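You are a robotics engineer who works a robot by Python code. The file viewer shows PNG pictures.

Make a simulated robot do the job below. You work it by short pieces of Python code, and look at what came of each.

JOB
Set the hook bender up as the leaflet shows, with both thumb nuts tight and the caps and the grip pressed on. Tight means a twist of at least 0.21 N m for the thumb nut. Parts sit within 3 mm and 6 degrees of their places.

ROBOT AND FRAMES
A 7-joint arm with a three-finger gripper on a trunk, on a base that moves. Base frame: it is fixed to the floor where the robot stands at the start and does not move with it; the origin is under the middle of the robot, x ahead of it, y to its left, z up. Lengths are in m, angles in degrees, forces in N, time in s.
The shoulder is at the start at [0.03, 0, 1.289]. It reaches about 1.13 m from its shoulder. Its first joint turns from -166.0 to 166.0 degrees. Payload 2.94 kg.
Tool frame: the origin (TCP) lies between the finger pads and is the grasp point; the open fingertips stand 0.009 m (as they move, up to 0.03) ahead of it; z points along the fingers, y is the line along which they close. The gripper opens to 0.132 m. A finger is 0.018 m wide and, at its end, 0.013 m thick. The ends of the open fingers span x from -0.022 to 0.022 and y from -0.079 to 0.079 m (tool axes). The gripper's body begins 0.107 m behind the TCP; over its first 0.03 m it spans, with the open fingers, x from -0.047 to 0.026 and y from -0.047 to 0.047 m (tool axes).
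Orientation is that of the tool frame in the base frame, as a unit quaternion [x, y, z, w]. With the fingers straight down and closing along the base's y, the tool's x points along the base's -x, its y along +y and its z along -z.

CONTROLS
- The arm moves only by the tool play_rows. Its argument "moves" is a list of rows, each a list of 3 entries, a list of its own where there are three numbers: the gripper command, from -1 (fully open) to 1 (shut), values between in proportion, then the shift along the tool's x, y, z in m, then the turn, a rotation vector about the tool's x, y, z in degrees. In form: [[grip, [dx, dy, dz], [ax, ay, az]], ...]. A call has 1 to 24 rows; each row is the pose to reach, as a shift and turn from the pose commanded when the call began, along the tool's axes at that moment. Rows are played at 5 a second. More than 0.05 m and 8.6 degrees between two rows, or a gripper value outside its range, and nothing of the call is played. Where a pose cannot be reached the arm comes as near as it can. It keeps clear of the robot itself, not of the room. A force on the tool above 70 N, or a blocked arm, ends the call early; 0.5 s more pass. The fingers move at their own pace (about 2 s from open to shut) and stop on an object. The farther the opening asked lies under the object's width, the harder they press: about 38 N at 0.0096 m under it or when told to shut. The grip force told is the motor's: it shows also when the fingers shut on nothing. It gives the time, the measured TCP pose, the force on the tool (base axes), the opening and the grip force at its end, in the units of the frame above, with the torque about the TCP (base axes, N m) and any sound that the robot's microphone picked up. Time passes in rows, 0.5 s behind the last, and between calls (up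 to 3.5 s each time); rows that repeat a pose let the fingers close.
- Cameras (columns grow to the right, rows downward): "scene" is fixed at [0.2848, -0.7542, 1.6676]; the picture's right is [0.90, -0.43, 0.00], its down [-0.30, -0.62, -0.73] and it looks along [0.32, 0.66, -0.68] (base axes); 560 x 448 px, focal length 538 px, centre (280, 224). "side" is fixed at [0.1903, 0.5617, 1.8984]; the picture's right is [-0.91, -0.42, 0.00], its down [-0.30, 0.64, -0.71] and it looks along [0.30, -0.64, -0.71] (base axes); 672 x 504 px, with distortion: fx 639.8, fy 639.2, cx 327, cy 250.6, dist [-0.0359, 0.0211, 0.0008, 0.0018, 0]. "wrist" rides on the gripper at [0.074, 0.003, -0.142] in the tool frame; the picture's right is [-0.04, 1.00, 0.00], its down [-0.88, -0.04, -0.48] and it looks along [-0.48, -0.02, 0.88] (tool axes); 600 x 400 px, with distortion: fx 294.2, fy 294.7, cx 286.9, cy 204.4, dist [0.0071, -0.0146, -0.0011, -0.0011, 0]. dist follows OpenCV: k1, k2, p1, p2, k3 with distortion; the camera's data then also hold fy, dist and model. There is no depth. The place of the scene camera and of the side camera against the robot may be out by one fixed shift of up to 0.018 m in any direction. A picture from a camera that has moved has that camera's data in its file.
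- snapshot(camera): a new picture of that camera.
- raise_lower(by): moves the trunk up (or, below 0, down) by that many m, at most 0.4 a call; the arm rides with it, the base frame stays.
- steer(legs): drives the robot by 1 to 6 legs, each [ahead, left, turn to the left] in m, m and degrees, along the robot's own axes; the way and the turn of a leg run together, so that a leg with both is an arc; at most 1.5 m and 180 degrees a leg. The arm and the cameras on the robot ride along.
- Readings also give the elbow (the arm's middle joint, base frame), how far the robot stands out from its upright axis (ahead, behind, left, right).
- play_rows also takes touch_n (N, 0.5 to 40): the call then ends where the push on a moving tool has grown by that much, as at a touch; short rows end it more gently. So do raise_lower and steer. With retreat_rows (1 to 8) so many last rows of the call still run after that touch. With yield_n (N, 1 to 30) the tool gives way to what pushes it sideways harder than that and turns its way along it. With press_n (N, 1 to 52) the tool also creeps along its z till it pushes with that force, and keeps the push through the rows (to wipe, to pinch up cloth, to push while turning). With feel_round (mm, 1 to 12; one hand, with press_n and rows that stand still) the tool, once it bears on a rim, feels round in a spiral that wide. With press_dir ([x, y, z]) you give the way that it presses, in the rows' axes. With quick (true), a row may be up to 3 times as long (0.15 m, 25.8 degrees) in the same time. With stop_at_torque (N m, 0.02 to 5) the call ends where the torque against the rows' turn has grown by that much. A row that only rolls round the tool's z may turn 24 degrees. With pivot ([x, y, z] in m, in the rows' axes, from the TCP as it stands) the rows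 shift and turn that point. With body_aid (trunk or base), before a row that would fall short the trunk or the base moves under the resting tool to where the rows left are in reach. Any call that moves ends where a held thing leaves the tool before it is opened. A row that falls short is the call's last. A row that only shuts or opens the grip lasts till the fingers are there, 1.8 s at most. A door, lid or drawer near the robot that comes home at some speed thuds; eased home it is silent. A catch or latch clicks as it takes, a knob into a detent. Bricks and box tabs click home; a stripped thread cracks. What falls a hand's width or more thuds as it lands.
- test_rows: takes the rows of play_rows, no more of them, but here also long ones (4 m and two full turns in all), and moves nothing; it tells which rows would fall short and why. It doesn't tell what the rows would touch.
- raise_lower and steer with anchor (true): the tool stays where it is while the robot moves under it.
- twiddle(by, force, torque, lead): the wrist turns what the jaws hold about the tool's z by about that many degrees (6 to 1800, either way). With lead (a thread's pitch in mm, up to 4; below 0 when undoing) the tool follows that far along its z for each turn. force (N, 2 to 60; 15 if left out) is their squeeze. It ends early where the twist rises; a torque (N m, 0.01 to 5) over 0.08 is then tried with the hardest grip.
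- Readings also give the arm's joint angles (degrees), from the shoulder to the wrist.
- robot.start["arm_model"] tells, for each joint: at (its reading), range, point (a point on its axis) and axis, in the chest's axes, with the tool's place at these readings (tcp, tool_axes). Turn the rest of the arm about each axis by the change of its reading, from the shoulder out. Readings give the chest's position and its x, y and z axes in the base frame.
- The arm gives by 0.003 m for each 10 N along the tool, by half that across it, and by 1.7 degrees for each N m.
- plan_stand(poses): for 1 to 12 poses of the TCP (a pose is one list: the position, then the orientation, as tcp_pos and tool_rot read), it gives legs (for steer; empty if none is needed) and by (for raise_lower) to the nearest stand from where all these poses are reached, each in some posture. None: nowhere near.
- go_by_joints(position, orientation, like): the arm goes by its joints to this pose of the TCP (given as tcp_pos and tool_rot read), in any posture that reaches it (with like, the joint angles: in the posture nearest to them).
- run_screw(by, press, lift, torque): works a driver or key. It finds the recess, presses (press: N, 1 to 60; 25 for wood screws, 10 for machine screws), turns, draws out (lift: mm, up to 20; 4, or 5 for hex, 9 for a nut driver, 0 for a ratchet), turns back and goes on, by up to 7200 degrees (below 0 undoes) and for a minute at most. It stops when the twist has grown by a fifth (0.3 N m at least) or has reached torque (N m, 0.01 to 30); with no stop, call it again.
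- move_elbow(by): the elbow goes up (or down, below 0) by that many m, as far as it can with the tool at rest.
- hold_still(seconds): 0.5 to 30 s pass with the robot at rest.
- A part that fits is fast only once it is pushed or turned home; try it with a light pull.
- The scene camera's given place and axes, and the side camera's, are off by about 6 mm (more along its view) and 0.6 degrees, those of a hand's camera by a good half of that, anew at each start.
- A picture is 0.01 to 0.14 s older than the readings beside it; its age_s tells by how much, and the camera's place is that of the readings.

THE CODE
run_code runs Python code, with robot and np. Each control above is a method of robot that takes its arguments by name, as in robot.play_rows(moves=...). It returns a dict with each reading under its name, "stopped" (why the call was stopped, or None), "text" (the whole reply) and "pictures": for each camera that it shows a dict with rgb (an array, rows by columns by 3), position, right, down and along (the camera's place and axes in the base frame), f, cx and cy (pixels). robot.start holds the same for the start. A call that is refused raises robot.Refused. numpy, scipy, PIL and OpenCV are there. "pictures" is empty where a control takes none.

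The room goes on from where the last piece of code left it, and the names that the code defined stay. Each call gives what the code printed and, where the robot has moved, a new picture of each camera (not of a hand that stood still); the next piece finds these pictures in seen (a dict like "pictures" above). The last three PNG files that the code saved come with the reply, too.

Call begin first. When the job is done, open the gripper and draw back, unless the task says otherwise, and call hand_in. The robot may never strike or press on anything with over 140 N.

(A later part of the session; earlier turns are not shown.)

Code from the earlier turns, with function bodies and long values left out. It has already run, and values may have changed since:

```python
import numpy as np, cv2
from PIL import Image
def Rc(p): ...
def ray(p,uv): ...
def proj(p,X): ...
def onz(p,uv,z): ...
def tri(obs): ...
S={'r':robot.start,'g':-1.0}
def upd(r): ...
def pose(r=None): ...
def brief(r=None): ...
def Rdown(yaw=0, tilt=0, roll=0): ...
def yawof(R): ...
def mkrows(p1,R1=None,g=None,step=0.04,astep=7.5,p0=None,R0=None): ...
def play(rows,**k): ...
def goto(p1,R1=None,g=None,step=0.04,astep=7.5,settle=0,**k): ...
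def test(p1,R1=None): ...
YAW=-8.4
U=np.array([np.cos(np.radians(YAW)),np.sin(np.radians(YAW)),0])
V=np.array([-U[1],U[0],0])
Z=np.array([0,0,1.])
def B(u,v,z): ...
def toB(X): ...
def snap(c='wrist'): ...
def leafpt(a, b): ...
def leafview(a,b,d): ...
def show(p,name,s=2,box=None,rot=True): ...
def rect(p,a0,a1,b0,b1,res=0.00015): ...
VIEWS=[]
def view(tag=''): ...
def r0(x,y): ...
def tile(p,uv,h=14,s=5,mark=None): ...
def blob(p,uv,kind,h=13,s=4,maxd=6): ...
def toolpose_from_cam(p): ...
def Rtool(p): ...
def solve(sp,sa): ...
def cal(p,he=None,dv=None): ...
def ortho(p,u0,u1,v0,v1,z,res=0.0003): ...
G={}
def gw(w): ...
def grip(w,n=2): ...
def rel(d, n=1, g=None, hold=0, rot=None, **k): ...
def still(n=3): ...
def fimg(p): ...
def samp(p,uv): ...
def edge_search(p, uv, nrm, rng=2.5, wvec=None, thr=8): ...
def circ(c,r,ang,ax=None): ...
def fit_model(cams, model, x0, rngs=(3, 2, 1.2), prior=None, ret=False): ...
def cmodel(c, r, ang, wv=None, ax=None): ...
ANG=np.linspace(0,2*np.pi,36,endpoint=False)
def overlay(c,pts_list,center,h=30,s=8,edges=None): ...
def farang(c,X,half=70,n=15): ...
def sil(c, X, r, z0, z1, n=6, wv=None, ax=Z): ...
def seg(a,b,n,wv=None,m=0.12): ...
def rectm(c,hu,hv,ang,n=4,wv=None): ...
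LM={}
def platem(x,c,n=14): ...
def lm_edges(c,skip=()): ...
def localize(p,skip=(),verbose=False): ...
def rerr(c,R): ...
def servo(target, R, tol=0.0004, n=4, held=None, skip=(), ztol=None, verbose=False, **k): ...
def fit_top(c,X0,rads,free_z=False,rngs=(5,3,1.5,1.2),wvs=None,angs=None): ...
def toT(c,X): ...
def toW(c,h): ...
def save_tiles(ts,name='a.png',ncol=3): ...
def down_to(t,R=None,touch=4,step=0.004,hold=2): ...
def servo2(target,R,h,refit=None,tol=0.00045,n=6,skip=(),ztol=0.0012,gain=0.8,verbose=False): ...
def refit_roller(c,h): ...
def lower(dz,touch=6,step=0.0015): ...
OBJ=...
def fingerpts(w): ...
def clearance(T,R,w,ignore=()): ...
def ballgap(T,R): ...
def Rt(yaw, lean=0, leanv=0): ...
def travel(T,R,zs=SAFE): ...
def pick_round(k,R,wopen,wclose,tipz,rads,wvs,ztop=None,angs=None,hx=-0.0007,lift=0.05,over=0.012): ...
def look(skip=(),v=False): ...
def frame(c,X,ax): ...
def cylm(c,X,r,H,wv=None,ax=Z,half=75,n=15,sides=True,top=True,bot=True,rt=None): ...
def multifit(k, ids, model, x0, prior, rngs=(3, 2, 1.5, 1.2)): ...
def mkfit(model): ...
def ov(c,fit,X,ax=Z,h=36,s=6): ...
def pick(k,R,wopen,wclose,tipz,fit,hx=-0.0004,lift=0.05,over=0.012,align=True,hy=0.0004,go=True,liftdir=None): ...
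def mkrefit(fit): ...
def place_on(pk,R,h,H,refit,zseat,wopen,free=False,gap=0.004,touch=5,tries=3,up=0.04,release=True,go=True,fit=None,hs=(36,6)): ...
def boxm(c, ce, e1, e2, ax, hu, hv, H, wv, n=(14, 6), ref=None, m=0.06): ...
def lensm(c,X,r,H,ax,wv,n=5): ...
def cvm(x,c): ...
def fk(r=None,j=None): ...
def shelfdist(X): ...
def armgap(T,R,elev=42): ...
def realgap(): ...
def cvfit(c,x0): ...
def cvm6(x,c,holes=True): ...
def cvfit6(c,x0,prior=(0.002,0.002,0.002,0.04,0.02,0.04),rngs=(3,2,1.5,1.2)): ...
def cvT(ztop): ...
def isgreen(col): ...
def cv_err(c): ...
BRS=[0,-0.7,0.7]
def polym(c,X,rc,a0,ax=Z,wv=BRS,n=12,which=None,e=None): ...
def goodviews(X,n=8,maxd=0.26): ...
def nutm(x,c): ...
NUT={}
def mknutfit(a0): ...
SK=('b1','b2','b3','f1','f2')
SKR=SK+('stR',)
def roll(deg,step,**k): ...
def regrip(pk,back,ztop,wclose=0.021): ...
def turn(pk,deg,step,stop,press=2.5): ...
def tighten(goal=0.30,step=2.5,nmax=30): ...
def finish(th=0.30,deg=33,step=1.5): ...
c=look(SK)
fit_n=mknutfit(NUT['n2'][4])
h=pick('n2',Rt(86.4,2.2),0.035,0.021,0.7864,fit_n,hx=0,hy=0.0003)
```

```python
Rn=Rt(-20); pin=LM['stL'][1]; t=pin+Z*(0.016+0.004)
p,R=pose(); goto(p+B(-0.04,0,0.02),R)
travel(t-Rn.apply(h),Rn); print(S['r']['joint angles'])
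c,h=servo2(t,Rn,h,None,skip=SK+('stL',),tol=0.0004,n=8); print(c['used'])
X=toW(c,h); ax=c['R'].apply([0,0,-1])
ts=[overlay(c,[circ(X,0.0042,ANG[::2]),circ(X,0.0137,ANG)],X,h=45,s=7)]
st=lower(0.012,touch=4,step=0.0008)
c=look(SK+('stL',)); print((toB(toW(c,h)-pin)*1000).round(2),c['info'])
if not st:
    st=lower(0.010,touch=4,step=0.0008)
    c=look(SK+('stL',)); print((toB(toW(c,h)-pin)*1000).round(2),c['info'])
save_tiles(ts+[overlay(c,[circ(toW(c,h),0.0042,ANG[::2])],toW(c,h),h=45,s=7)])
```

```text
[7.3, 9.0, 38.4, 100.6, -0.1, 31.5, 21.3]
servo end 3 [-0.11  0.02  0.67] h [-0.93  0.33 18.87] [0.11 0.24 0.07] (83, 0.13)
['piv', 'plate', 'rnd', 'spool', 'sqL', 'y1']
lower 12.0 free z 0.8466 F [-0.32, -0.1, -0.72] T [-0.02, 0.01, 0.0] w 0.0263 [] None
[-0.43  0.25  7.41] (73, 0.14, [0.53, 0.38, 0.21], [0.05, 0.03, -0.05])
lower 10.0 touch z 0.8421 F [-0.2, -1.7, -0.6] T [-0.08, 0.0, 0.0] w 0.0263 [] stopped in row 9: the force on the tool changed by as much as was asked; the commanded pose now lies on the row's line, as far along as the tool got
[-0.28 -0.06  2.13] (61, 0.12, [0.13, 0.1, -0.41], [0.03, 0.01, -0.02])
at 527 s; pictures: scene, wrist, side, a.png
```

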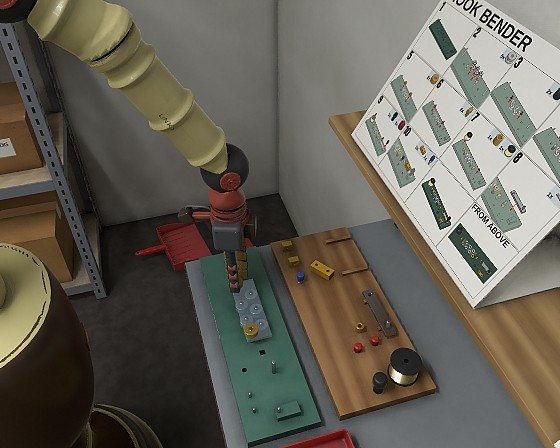

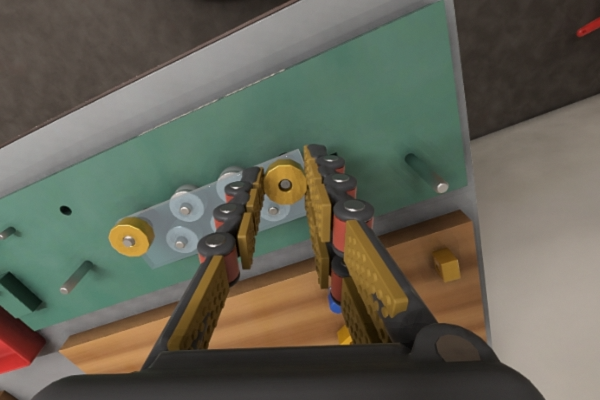

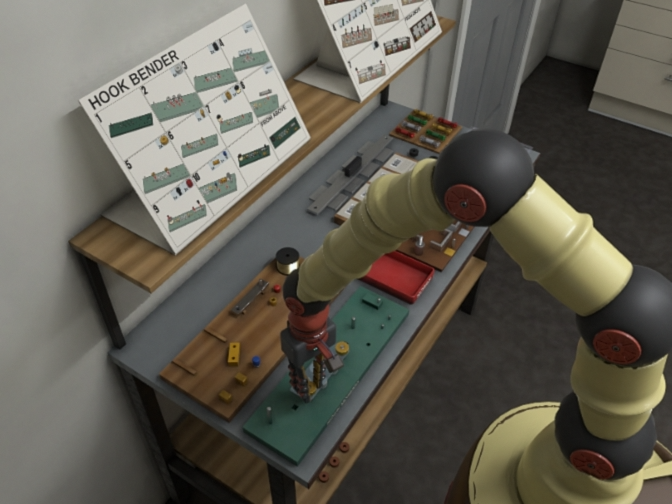

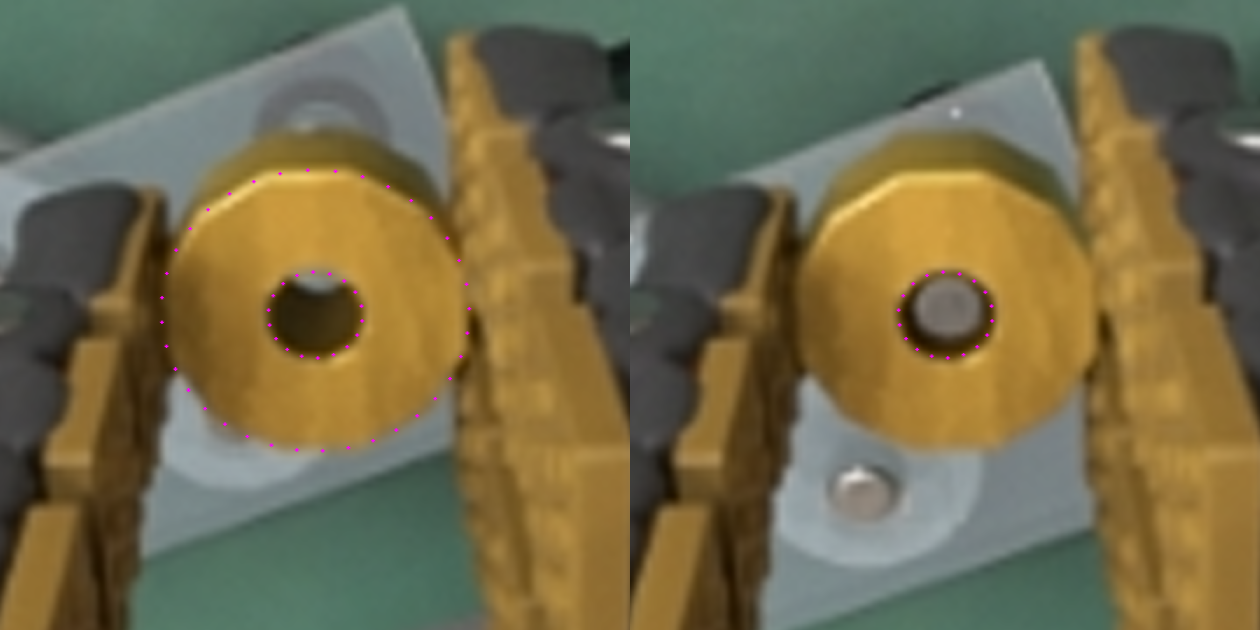

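```python
zt,r=turn('stL',120,8,0.15,press=3)
h=np.array([-0.0001,0.00035,0.0180]); tot=120; done=False
for i in range(3):
    regrip('stL',270,zt); zt,r=turn('stL',270,13,0.12); tot+=270
    if 'stopped in row' in r['text']: done=True; break
for i in range(3):
    if done: break
    regrip('stL',270,zt,0.018)
    for k in range(2):
        zt,r=turn('stL',135,6.2,0.10)
        if 'stopped in row' in r['text']: done=True; break
print(done,S['r']['joint angles'])
c=S['c']; save_tiles([overlay(c,[circ(toW(c,h),0.0042,ANG[::2])],toW(c,h),h=45,s=7)])
```

```text
turned 119.5 top [0.02 0.32 1.6 ] F [1.49, 0.33, 2.61] T [0.04, -0.02, 0.01] w 0.0263 [] None
servo end 0 [ 0.15 -0.03  0.18] h [-0.1   0.35 18.  ] [-0.01  0.14  0.05] (29, 0.12)
regrip w 0.0267 17.9 [0.03, -0.03, 0.24] [0.03, -0.04, -0.03] j7 -128.9
turned 270.6 top [-0.18 -0.42  0.62] F [-0.77, -2.38, 2.25] T [-0.07, 0.01, -0.05] w 0.0261 [] None
servo end 1 [-0.28  0.15  0.55] h [-0.1   0.35 18.  ] [ 0.15 -0.01  0.14] (27, 0.14)
regrip w 0.026 18.3 [0.15, 0.2, 0.05] [-0.01, -0.01, 0.0] j7 -128.8
turned 270.3 top [ 0.37 -0.08 -0.27] F [-0.13, -2.68, 1.62] T [-0.04, 0.0, -0.03] w 0.026 [] None
servo end 1 [-0.39 -0.3  -0.01] h [-0.1   0.35 18.  ] [-0.08 -0.09  0.01] (27, 0.14)
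regrip w 0.0262 15.4 [-0.54, -0.12, 0.17] [-0.01, -0.03, 0.01] j7 -129.1
turned 271.0 top [-0.07 -0.44 -0.84] F [-3.23, -4.32, 2.51] T [-0.14, 0.06, 0.01] w 0.0262 [] None
servo end 3 [ 0.33 -0.18 -0.81] h [-0.1   0.35 18.  ] [ 0.22  0.1  -0.02] (26, 0.1)
regrip w 0.0261 27.7 [0.44, 0.41, 0.08] [0.0, 0.0, 0.0] j7 -128.4
turned 135.2 top [ 0.24  0.6  -1.07] F [3.26, -3.17, 2.32] T [-0.02, 0.01, 0.0] w 0.0261 [] None
turned 134.6 top [ 0.03 -0.38 -1.31] F [-0.24, -2.44, 2.41] T [-0.04, -0.01, 0.0] w 0.0261 [] None
servo end 1 [ 0.05 -0.31  0.57] h [-0.1   0.35 18.  ] [0.17 0.13 0.3 ] (24, 0.07)
regrip w 0.0261 25.9 [-0.14, -1.93, 0.01] [-0.05, 0.0, -0.02] j7 -128.2
turned 134.7 top [ 0.3   0.45 -2.68] F [1.14, -3.81, 2.38] T [0.01, 0.05, 0.02] w 0.0261 [] None
turned 116.0 top [ 0.13 -0.36 -3.11] F None T [-0.04, -0.02, -0.06] w 0.0253 [] stopped in row 20: the torque grew by the amount asked; the commanded pose is now the measured one
True [7.2, 10.8, 40.0, 99.6, -0.5, 29.2, 122.5]
at 602 s; pictures: scene, wrist, side, a.png
```

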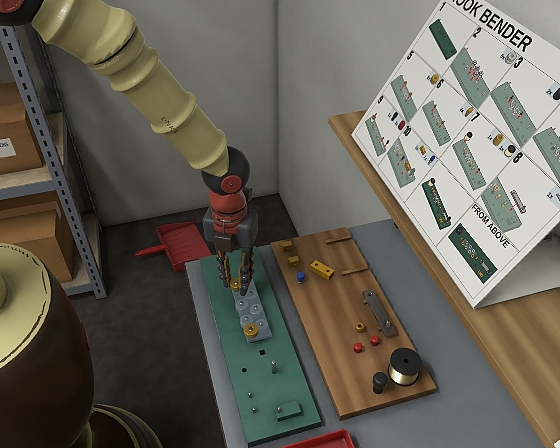

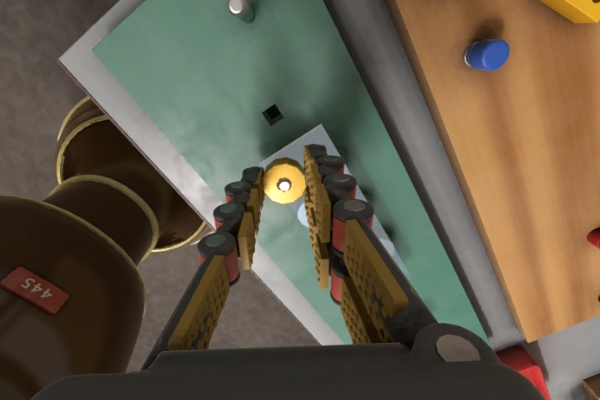

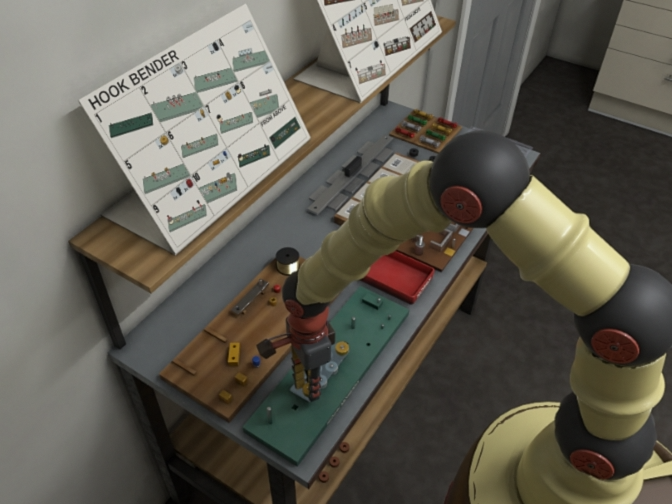

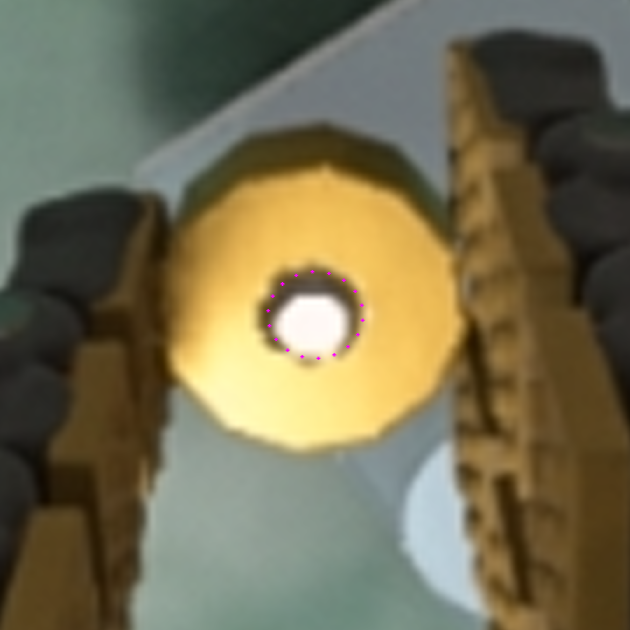

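```python
def nutangle(c,X):
    best=None
    for a0 in np.radians(np.arange(0,30,5)):
        m=lambda x,cc:polym(cc,np.r_[x[:2],X[2]],0.0141,x[2],wv=None)
        x,info=fit_model([c],m,np.r_[X[:2],a0],rngs=(2,1.5),prior=[0.001,0.001,0.3])
        sc_=info[1]
        if best is None or sc_<best[0]: best=(sc_,x,info)
    return (np.degrees(best[1][2])+15-(yawof(c['R'])-YAW)+15)%30-15,best[2]
n=len(VIEWS); ts=[]
for i in range(n-10,n):
    cc=cal(VIEWS[i]); ts.append(tile(cc,np.array([285,183.]),28,5)); print(i,VIEWS[i]['j'][6],VIEWS[i]['w'],nutangle(cc,toW(cc,h)))
save_tiles(ts,ncol=5)
```

```text
214 -129.1 0.036 (np.float64(6.341650447175766), (35, 0.11))
215 -128.7 0.036 (np.float64(7.631623305678204), (36, 0.09))
216 -128.6 0.036 (np.float64(5.554929973672074), (32, 0.08))
217 -128.5 0.036 (np.float64(5.764573789295923), (36, 0.1))
218 6.8 0.0261 (np.float64(4.324866691383342), (38, 0.13))
219 141.4 0.0261 (np.float64(5.180456272854741), (39, 0.13))
220 -128.7 0.0363 (np.float64(10.58555368620354), (36, 0.08))
221 -128.5 0.0363 (np.float64(5.674871359868064), (33, 0.13))
222 6.5 0.0261 (np.float64(8.01639350559762), (38, 0.08))
223 122.5 0.0253 (np.float64(4.284955588031892), (35, 0.16))
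at 602 s; pictures: a.png
```

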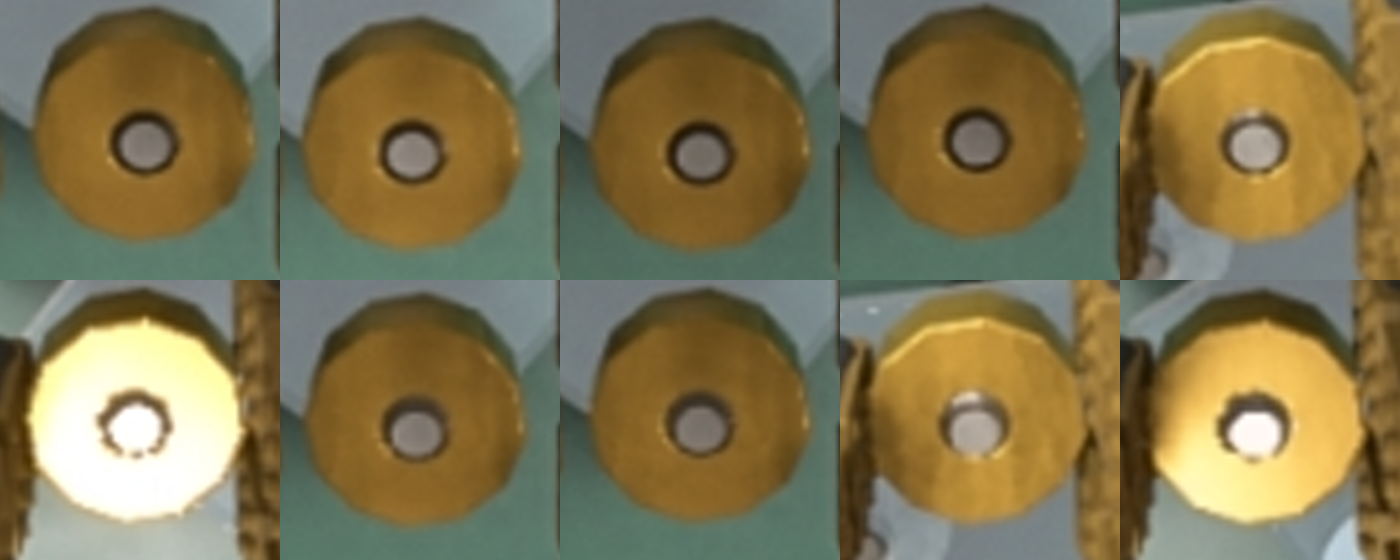

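```python
regrip('stL',188,zt+0.0003,0.012)
c=look(SK+('stL',)); print(nutangle(c,toW(c,h))); ts=[tile(c,np.array([285,183.]),32,6)]
for i in range(3):
    st=finish(0.27,deg=30)
    c=look(SK+('stL',)); ts.append(tile(c,np.array([285,183.]),32,6))
    if st or S['r']['wrist_torque'][2]>0.27: break
save_tiles(ts,ncol=4)
```

```text
servo end 1 [0.09 0.31 0.58] h [-0.1   0.35 18.  ] [0.11 0.07 0.16] (29, 0.09)
regrip w 0.0266 37.4 [0.07, -0.66, -0.03] [-0.05, 0.01, 0.03] j7 -66.7
(np.float64(-1.6408388875187327), (32, 0.06))
T0 0.038 turned 30.6 [-0.03, 0.07, 0.17] 0.0258 [] None
T0 0.073 turned 29.6 [-0.01, -0.06, 0.23] 0.0258 [] None
T0 0.122 turned 23.1 [0.02, -0.01, -0.07] 0.0258 [] stopped in row 17: the torque grew by the amount asked; the commanded pose is now the measured one
at 629 s; pictures: scene, wrist, side, a.png
```

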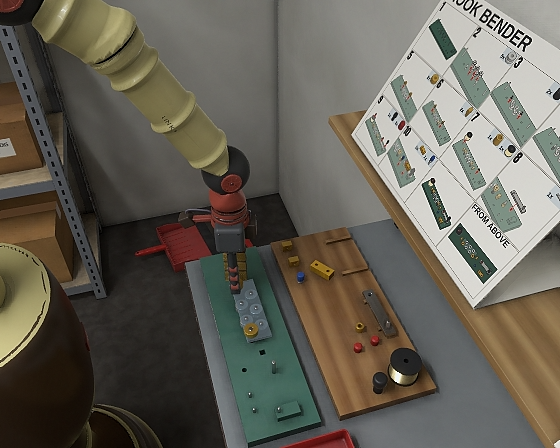

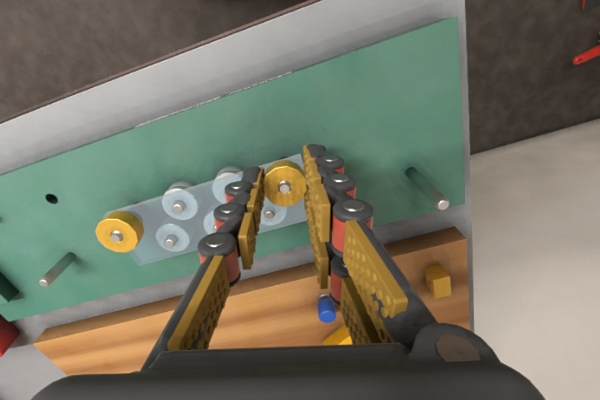

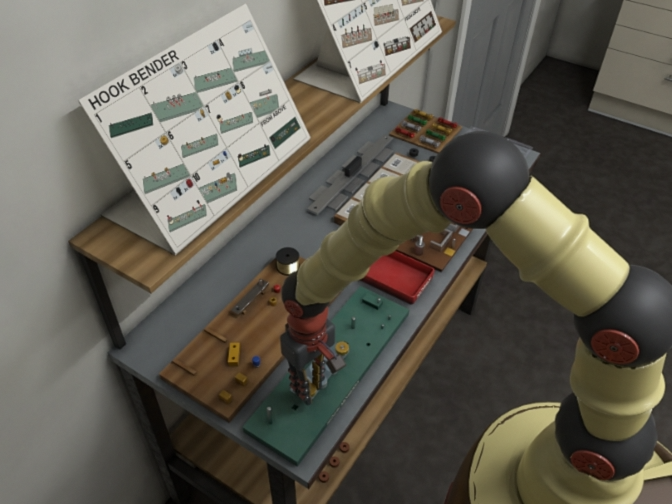

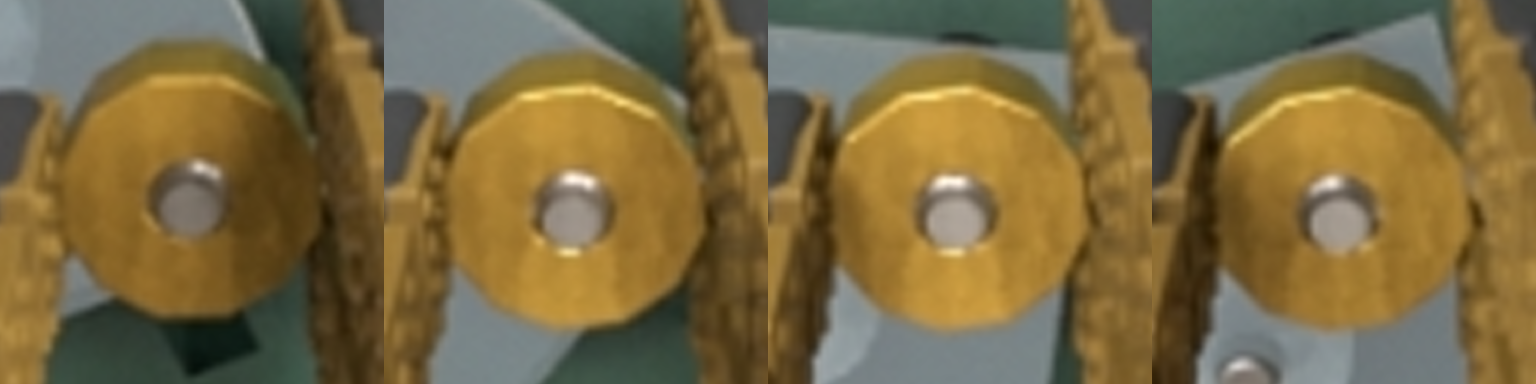

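```python
out=[]
for _ in range(5):
    out.append(play([[S['g'],[0,0,0],[0,0,1.0]],[S['g'],[0,0,0],[0,0,2.0]]])['wrist_torque'][2])
    if len(out)>=3 and np.mean(out[-2:])>0.29: break
print(out,S['r']['text'].split('\n')[-1],S['r'].get('mean force'),S['r']['wrist_force'])
c=look(SK+('stL',)); ts=[ts[-1],tile(c,np.array([285,183.]),32,6)]; save_tiles(ts)
```

```text
[0.31, 0.19, 0.3, 0.38] chest axes: [[1.0, 0.0, -0.0045], [0.0, 1.0, -0.0009], [0.0045, 0.0009, 1.0]] None [1.8, 3.9, 0.7]
at 632 s; pictures: scene, wrist, side, a.png
```

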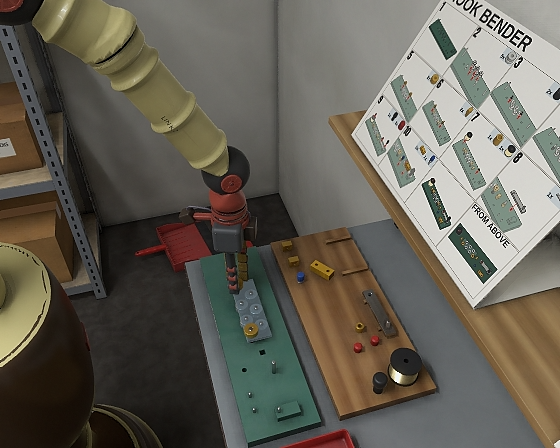

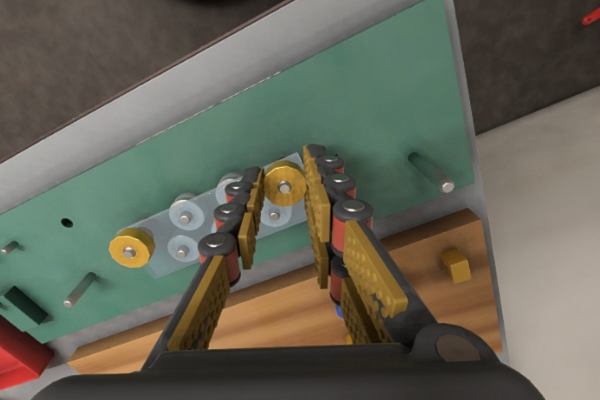

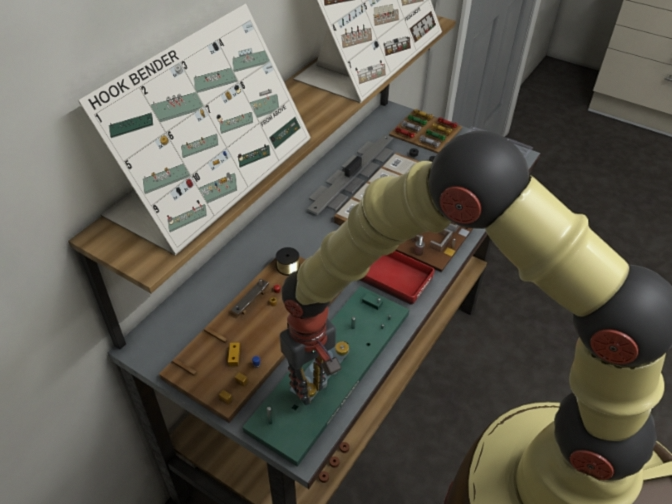

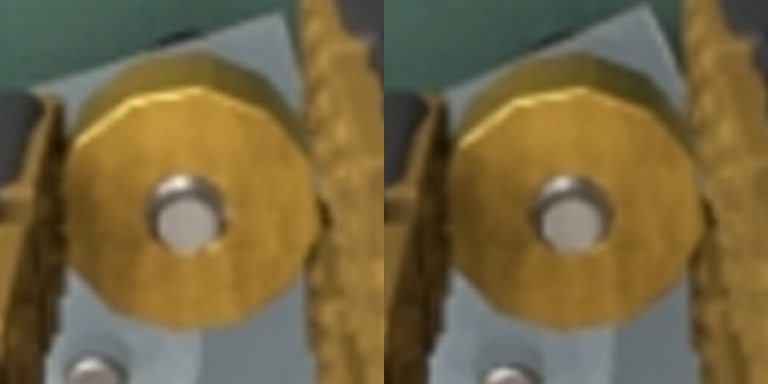

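```python
still(4); grip(0.038,3); rel([0,0,0.05],4,hold=2)
OBJ['NutL']=(toB(LM['stL'][1])[:2],0.0142,0.817)
def guidem(x,c,ref=None):
    e1=np.cos(x[3])*U+np.sin(x[3])*V
    return boxm(c,x[:3],e1,np.cross(Z,e1),Z,x[4],x[5],x[6],BRS,n=(5,7),ref=(ref,U,V),m=0.2)
ts=[];GD={}
for k in ('g1','g2'):
    x,t_=multifit(k,[14,15,19,21,20],lambda x,c:guidem(x,c,G[k]),np.r_[G[k],0,0.01,0.007,0.016],[0.002,0.002,0.002,0.1,0.002,0.002,0.003]); GD[k]=x; ts.append(t_)
cand=[]
for i,v in enumerate(VIEWS):
    if i<14: continue
    cc=cal(v); d=G['g2']-cc['position']; uv=proj(cc,G['g2'])[0]
    if (d@Rc(cc))[2]>0.1 and 20<uv[0]<580 and 20<uv[1]<320 and np.linalg.norm(d)<0.3 and not(140<uv[0]<420 and uv[1]>140): cand.append((round(float(d@V/np.linalg.norm(d)),2),i))
cand.sort(); print(cand[:6],cand[-6:])
sel=[cand[0][1],cand[3][1],21,cand[-1][1],cand[-8][1]]
ts.append(np.hstack([overlay(cal(VIEWS[i]),[],G['g2']-Z*0.008,h=26,s=6) for i in sel]))
Image.fromarray(np.vstack(ts)).save('a.png')
```

```text
g1 [0.6544 0.1085 0.7988] [12.65 10.97  6.7  16.  ] (84, 0.07)
g2 [0.6542 0.0587 0.7985] [ 5.45 10.86  6.92 15.5 ] (102, 0.06)
[(-0.2, 132), (-0.2, 133), (-0.16, 135), (-0.15, 134), (-0.15, 138), (-0.14, 136)] [(0.5, 15), (0.56, 86), (0.56, 87), (0.56, 88), (0.57, 89), (0.58, 90)]
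at 636 s; pictures: scene, wrist, side, a.png
```

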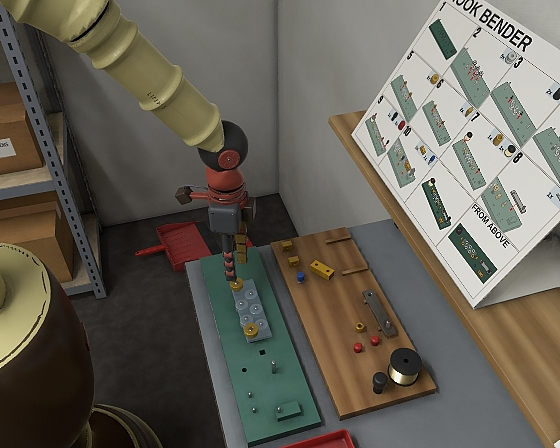

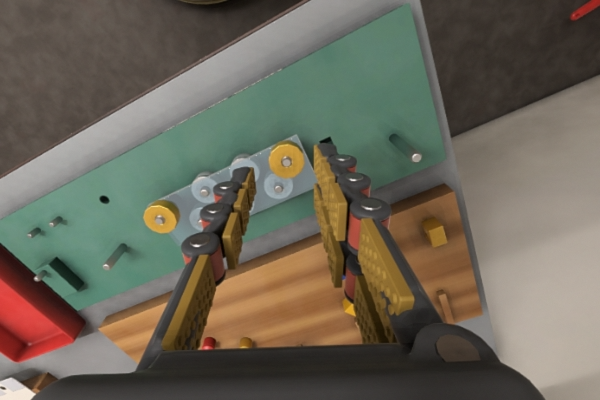

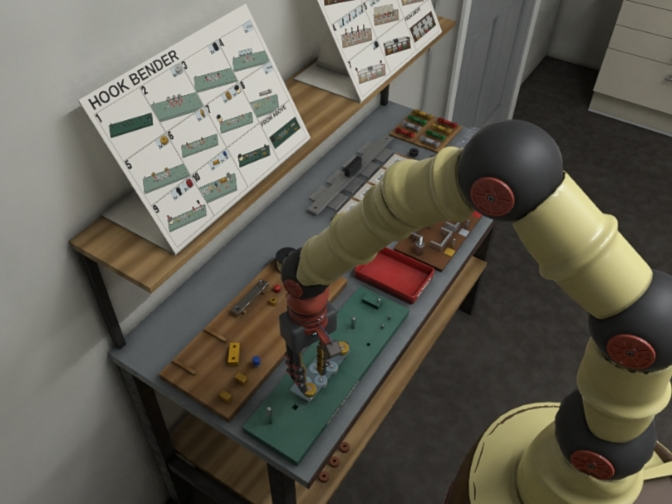

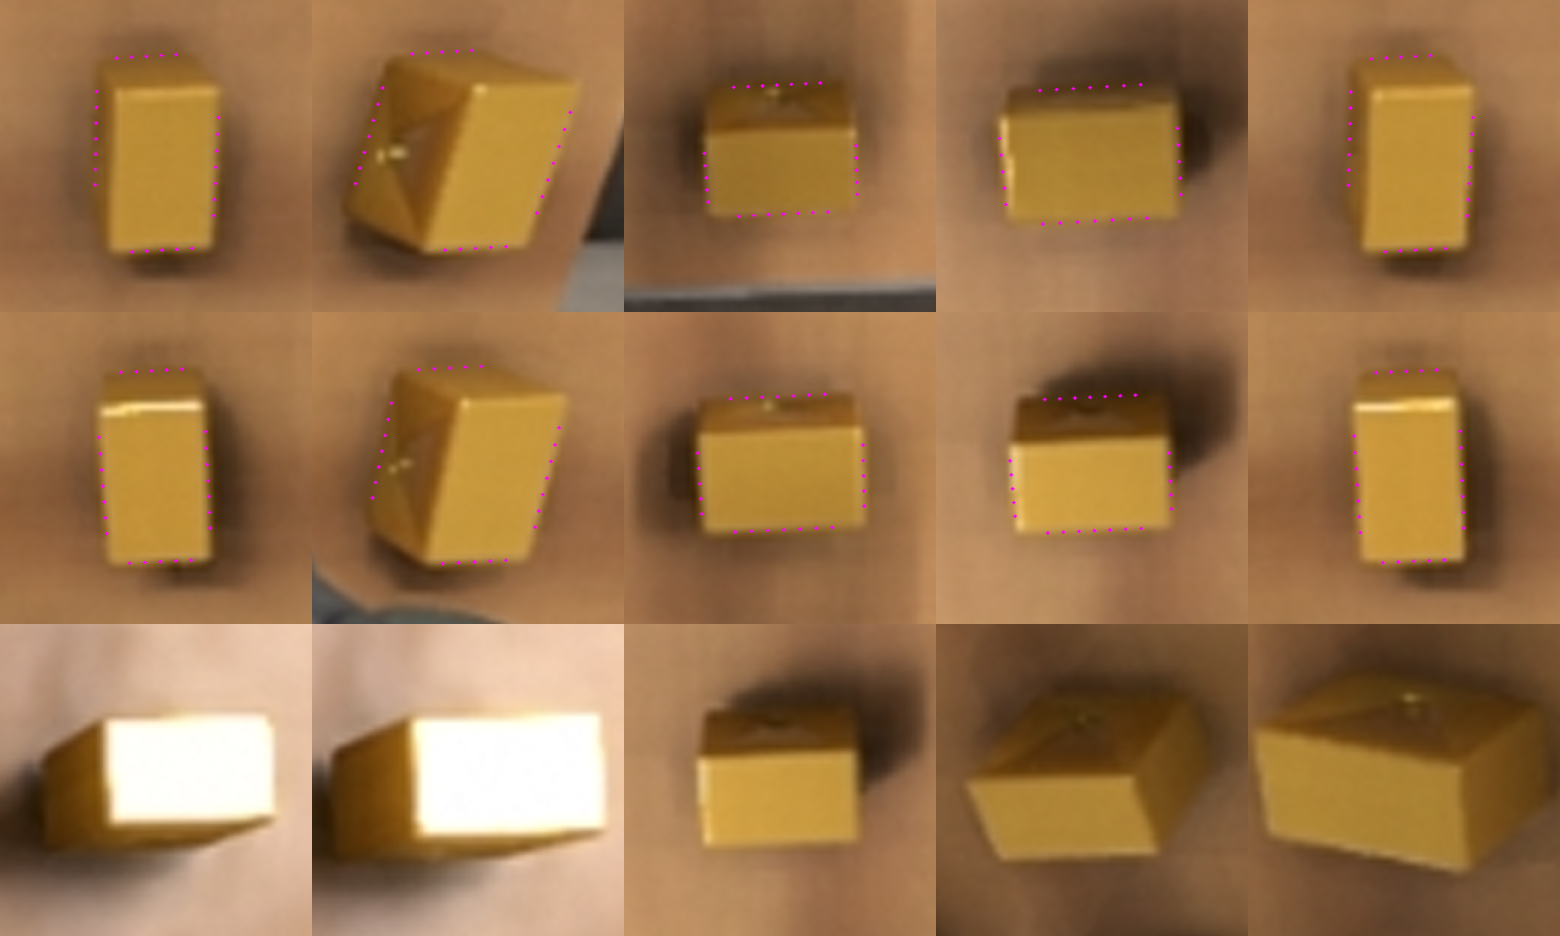

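```python
def mkboxfit(hu,hv,H,a0,wv,extra=None,top_edges=False,n=(5,7)):
    st={'a':a0}
    def model(c,X,ax,a=None):
        a=st['a'] if a is None else a
        e1=np.cos(a)*U+np.sin(a)*V; e1=e1-ax*(e1@ax); e1/=np.linalg.norm(e1); e2=np.cross(ax,e1)
        a_=st['a']; r1=np.cos(a_)*U+np.sin(a_)*V
        out=boxm(c,X,e1,e2,ax,hu,hv,H,st.get('wv',wv),n=n,ref=(st['X'],r1,np.cross(Z,r1)),m=0.15)
        if extra: out+=extra(c,X,e1,e2,ax)
        return out
    def fit(c,X0,ax=Z,rngs=(4,2.5,1.5,1.2)):
        st['X']=X0
        if 'yaw' in st and st.get('held'): st['a']+=np.radians((yawof(c['R'])-st['yaw']+180)%360-180)
        x,info=fit_model([c],lambda x,cc:model(cc,np.r_[x[:2],X0[2]],ax,x[2]),np.r_[X0[:2],st['a']],rngs=rngs,prior=[0.004,0.004,0.04])
        st['a']=x[2]; st['yaw']=yawof(c['R'])
        return np.r_[x[:2],X0[2]],info+(round(float(np.degrees(x[2])),2),)
    fit.model=model; fit.st=st
    return fit
G['g1']=GD['g1'][:3].copy(); G['g2']=GD['g2'][:3].copy(); G['g1'][2]=G['g2'][2]=0.7986
OBJ['yb1']=(np.array([0.6977,0.0305]),0.012,0.797)
fit_g=mkboxfit(0.0109,0.0069,0.0178,0.0,BRS)
Rg=Rt(-90)
h=pick('g2',Rg,0.032,0.014,0.787,fit_g,hx=-0.006,lift=0,align=False)
r=rel([0,0,0.035],18,hold=2,touch_n=8); brief(); print(r['text'].split('\n')[-1])
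c=look(SK); X=toW(c,h); save_tiles(S['ts']+[overlay(c,[q[0] for q in fit_g.model(c,X,Z)],X,h=36,s=6)])
```

```text
clear ['5.0', 'yb1', '6.5'] ball 54.2 56.6
seen [0.6543 0.059  0.7986] (19, 0.06, -0.18)
servo end 1 [-0.27 -0.62 -0.67] h [-6.   0.4 16.9] [ 0.    0.03 -0.07] (26, 0.11)
down [ 0.51  0.28 -0.55] (20, 0.04, -0.54)
t=645.7 p [ 0.6557 -0.0314  0.8156] z [ 0.001 -0.002 -1.   ] yaw -98.4 F [1.5, -1.0, 1.4] T [-0.03, 0.02, -0.05] w 0.0222 22.4 stop None
held [-5.37  0.06 17.23] (11, 0.04, -0.52)
t=650.0 p [ 0.6563 -0.0324  0.8502] z [ 0.001 -0.002 -1.   ] yaw -98.4 F [-0.4, -0.3, -0.4] T [0.01, -0.01, 0.03] w 0.0222 22.6 stop None
chest axes: [[1.0, 0.0, -0.0056], [0.0, 1.0, -0.0006], [0.0056, 0.0006, 1.0]]
at 650 s; pictures: scene, wrist, side, a.png
```

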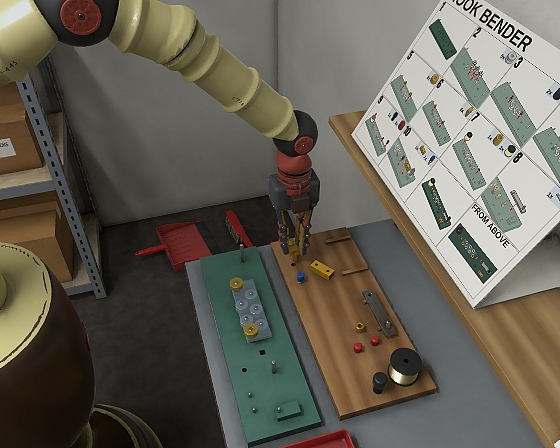

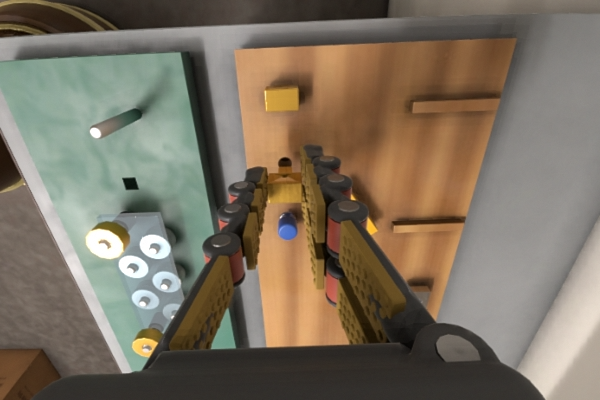

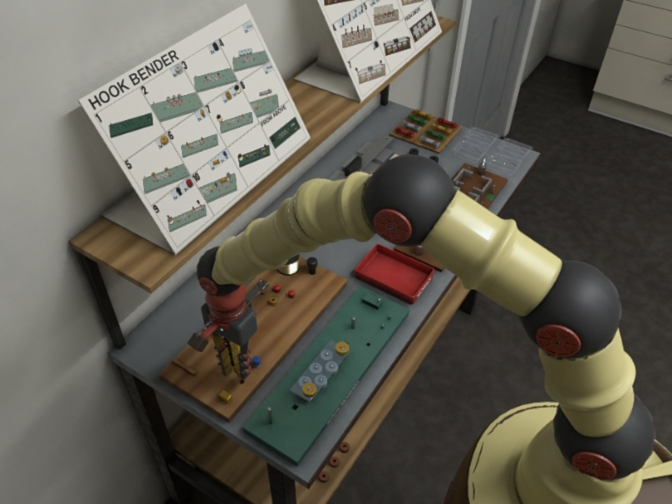

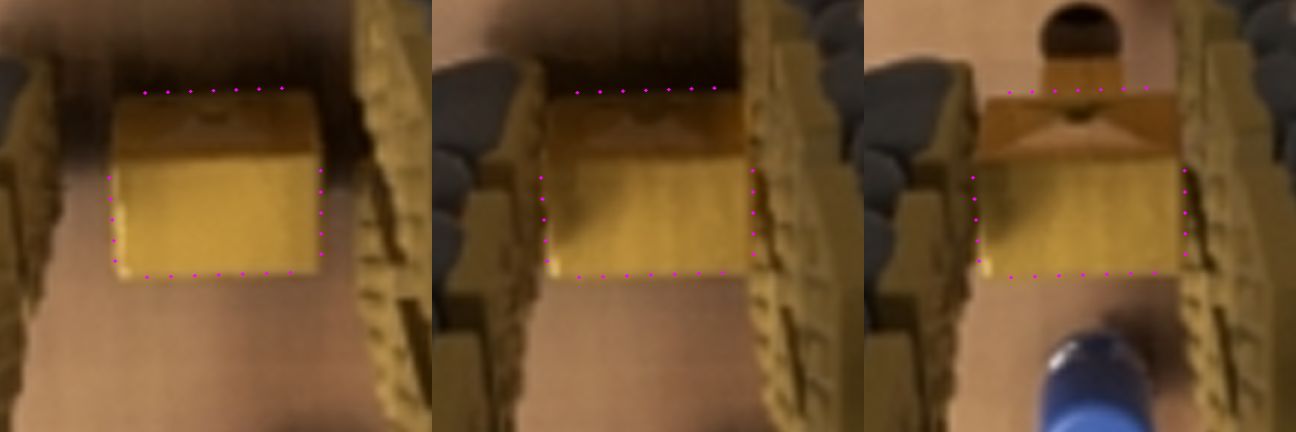

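```python
hole=LM['sqL'][1]; Rg=Rt(-90-0.28+0.4)
t=hole+Z*(0.016+0.014+0.014)
travel(t-Rg.apply(h),Rg)
c=look(SK+('sqL',),v=True); X=toW(c,h)
GW=[-0.7,0.35,0.35]
def guidefull(x,c):
    # x: top centre x,y ; turn ; block height ; tang half width ; tang bottom depth
    X=np.r_[x[0],x[1],S['gz']]; e1=np.cos(x[2])*U+np.sin(x[2])*V; e2=np.cross(Z,e1); H=x[3]; a=x[4]; D=x[5]
    sg=1 if (c['position']-X)@V>0 else -1; e1=e1*sg; e2=e2*sg
    out=[seg(X-e1*0.0095-e2*0.0069,X+e1*0.0095-e2*0.0069,8,GW,0.05)]
    b=X+e2*0.0069-Z*H
    out+=[seg(b+e1*0.0100,b+e1*0.0065,3,GW,0.05),seg(b-e1*0.0065,b-e1*0.0100,3,GW,0.05)]
    tb=X+e2*a-Z*D
    out+=[seg(tb+e1*a,tb-e1*a,5,GW,0.2),seg(tb+e1*a+Z*0.008,tb+e1*a,4,GW,0.15),seg(tb-e1*a,tb-e1*a+Z*0.008,4,GW,0.15)]
    return out
S['gz']=X[2]
x,info=fit_model([c],guidefull,np.r_[X[:2],-0.005,0.016,0.0047,0.030],rngs=(4,2.5,1.5,1.2),prior=[0.002,0.002,0.05,0.002,0.001,0.005]); print(toT(c,np.r_[x[:2],X[2]])*1000,np.degrees(x[2]),x[3:]*1000,info)
save_tiles([overlay(c,[q[0] for q in guidefull(x,c)],X-Z*0.015,h=36,s=11)])
cs_=snap('scene'); cd=snap('side')
Image.fromarray(np.hstack([tile(cs_,proj(cs_,X)[0],30,9),tile(cd,proj(cd,X)[0],30,9)])).save('b.png')
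```

```text
(36, 0.15, [-0.07, 0.26, -0.13], [0.01, -0.01, -0.02]) ['plate', 'spool']
[-5.5007  0.0588 17.2284] -0.9152423031197602 [16.8402  4.7    30.    ] (16, 0.03)
at 655 s; pictures: scene, wrist, side, a.png, b.png
```

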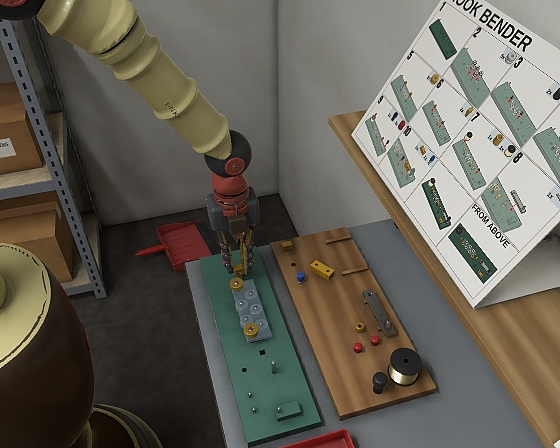

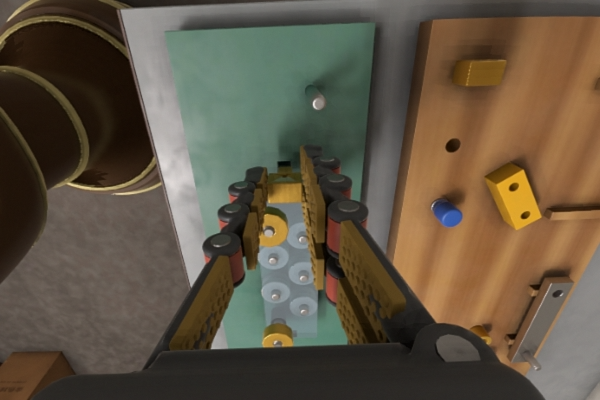

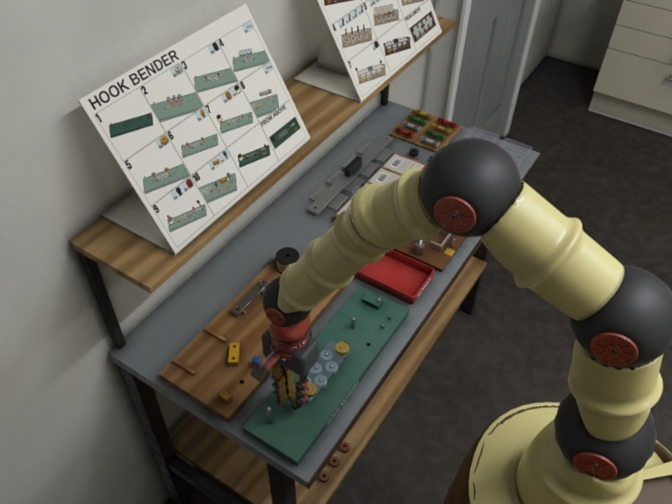

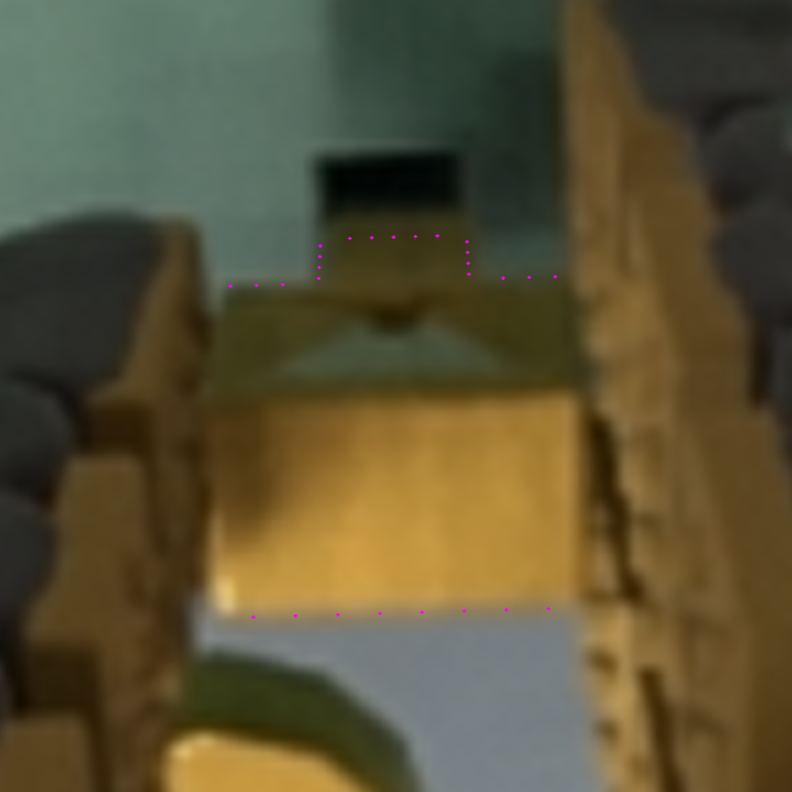

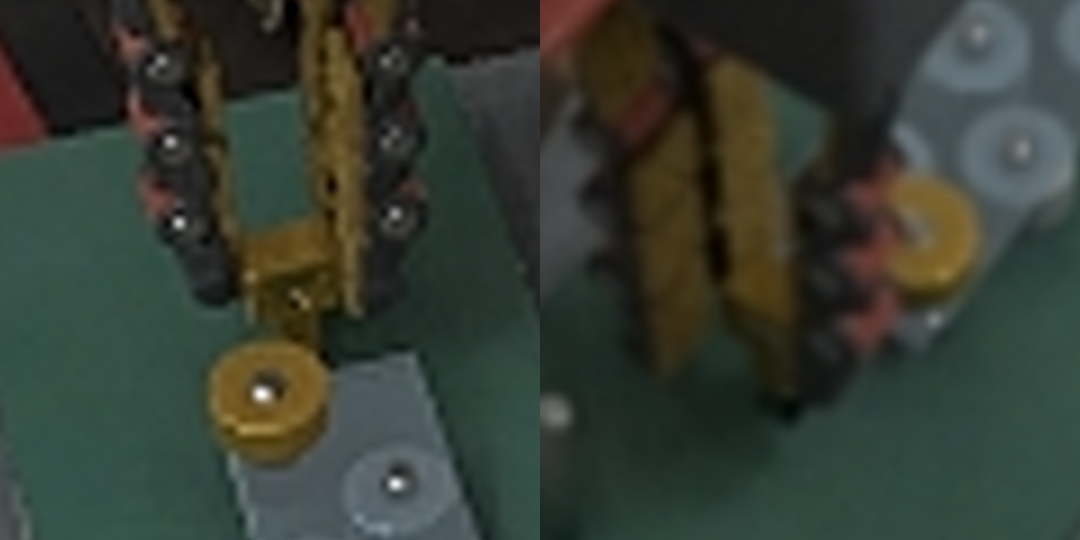

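```python
h=np.array([-0.00545,0.00006,0.01723]); Rg=Rt(-90+0.4)
def insert_hole(pk,R,h,D,zseat,wopen,gap=0.003,touch=5,hs=(36,7),tol=0.00035,up=0.05):
    hole=LM[pk][1]; t=hole+Z*(D+gap); sk=SK+(pk,)
    c=look(sk); 
    if toW(c,h)[2]-t[2]>0.003: rel(t-toW(c,h),4,hold=2,touch_n=touch)
    ts=[]
    for a in range(3):
        c,_=servo2(t,R,h,None,skip=sk,tol=tol,n=8); ts.append(overlay(c,[],toW(c,h)-Z*D*0.5,*hs))
        st=lower(gap+0.005,touch=touch,step=0.001)
        c=look(sk); e=toW(c,h)-hole; print('entered',(toB(e)*1000).round(2))
        if e[2]<D-0.0025: break
        rel([0,0,0.004],2,hold=1)
    else: save_tiles(ts); raise RuntimeError('not entered')
    for a in range(3):
        rel([*(-e[:2]*0.6),0],1)
        st=lower(toW(c,h)[2]-zseat+0.003,touch=touch,step=0.0012)
        c=look(sk); X=toW(c,h); e=X-hole; print('seat',toB(X),(toB(e)*1000).round(2))
        if X[2]<zseat+0.0012: break
    ts.append(overlay(c,[],X,*hs))
    if X[2]>zseat+0.002: save_tiles(ts); raise RuntimeError('stuck high')
    grip(wopen,3); rel([0,0,up],5,hold=2); c=look(sk); ts.append(overlay(c,[],X,*hs)); save_tiles(ts)
    return c
c=insert_hole('sqL',Rg,h,0.034,0.798,0.030)
```

```text
servo end 2 [-0.15  0.16 -0.09] h [-5.45  0.06 17.23] [ 0.19 -0.07 -0.16] (32, 0.15)
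lower 8.0 touch z 0.8318 F [0.9, -0.9, -1.4] T [-0.02, 0.0, -0.01] w 0.0222 [] stopped in row 7: the force on the tool changed by as much as was asked; the commanded pose now lies on the row's line, as far along as the tool got
entered [ 0.63 -0.53 33.08]
servo end 8 [-0.23 -0.   -0.35] h [-5.45  0.06 17.23] [ 0.17 -0.01 -0.16] (33, 0.13)
lower 8.0 touch z 0.8319 F [-0.8, 0.6, -0.2] T [0.04, 0.05, -0.03] w 0.0222 [] stopped in row 7: the force on the tool changed by as much as was asked; the commanded pose now lies on the row's line, as far along as the tool got
entered [ 0.51  0.01 33.61]
servo end 0 [ 0.02  0.26 -0.42] h [-5.45  0.06 17.23] [ 0.22 -0.04 -0.12] (29, 0.15)
lower 8.0 free z 0.8289 F [0.05, 2.54, 0.61] T [0.18, 0.0, -0.03] w 0.0222 [] None
entered [ 0.08  0.41 30.52]
lower 16.8 touch z 0.8174 F [-0.1, -0.5, -1.7] T [-0.02, -0.05, 0.02] w 0.0222 [] stopped in row 13: the force on the tool changed by as much as was asked; the commanded pose now lies on the row's line, as far along as the tool got
seat [0.5292 0.0478 0.7999] [-0.3   0.56 18.68]
lower 4.9 touch z 0.8182 F [-0.1, 0.6, -0.8] T [0.05, -0.01, 0.01] w 0.0222 [] stopped in row 4: the force on the tool changed by as much as was asked; the commanded pose now lies on the row's line, as far along as the tool got
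seat [0.5297 0.0475 0.7998] [ 0.12  0.24 18.52]
lower 4.8 touch z 0.8181 F [0.0, 1.7, -0.5] T [0.08, -0.03, -0.05] w 0.0222 [] stopped in row 4: the force on the tool changed by as much as was asked; the commanded pose now lies on the row's line, as far along as the tool got
seat [0.5298 0.0472 0.7998] [ 0.25 -0.02 18.55]
at 680 s; pictures: scene, wrist, side, a.png
```

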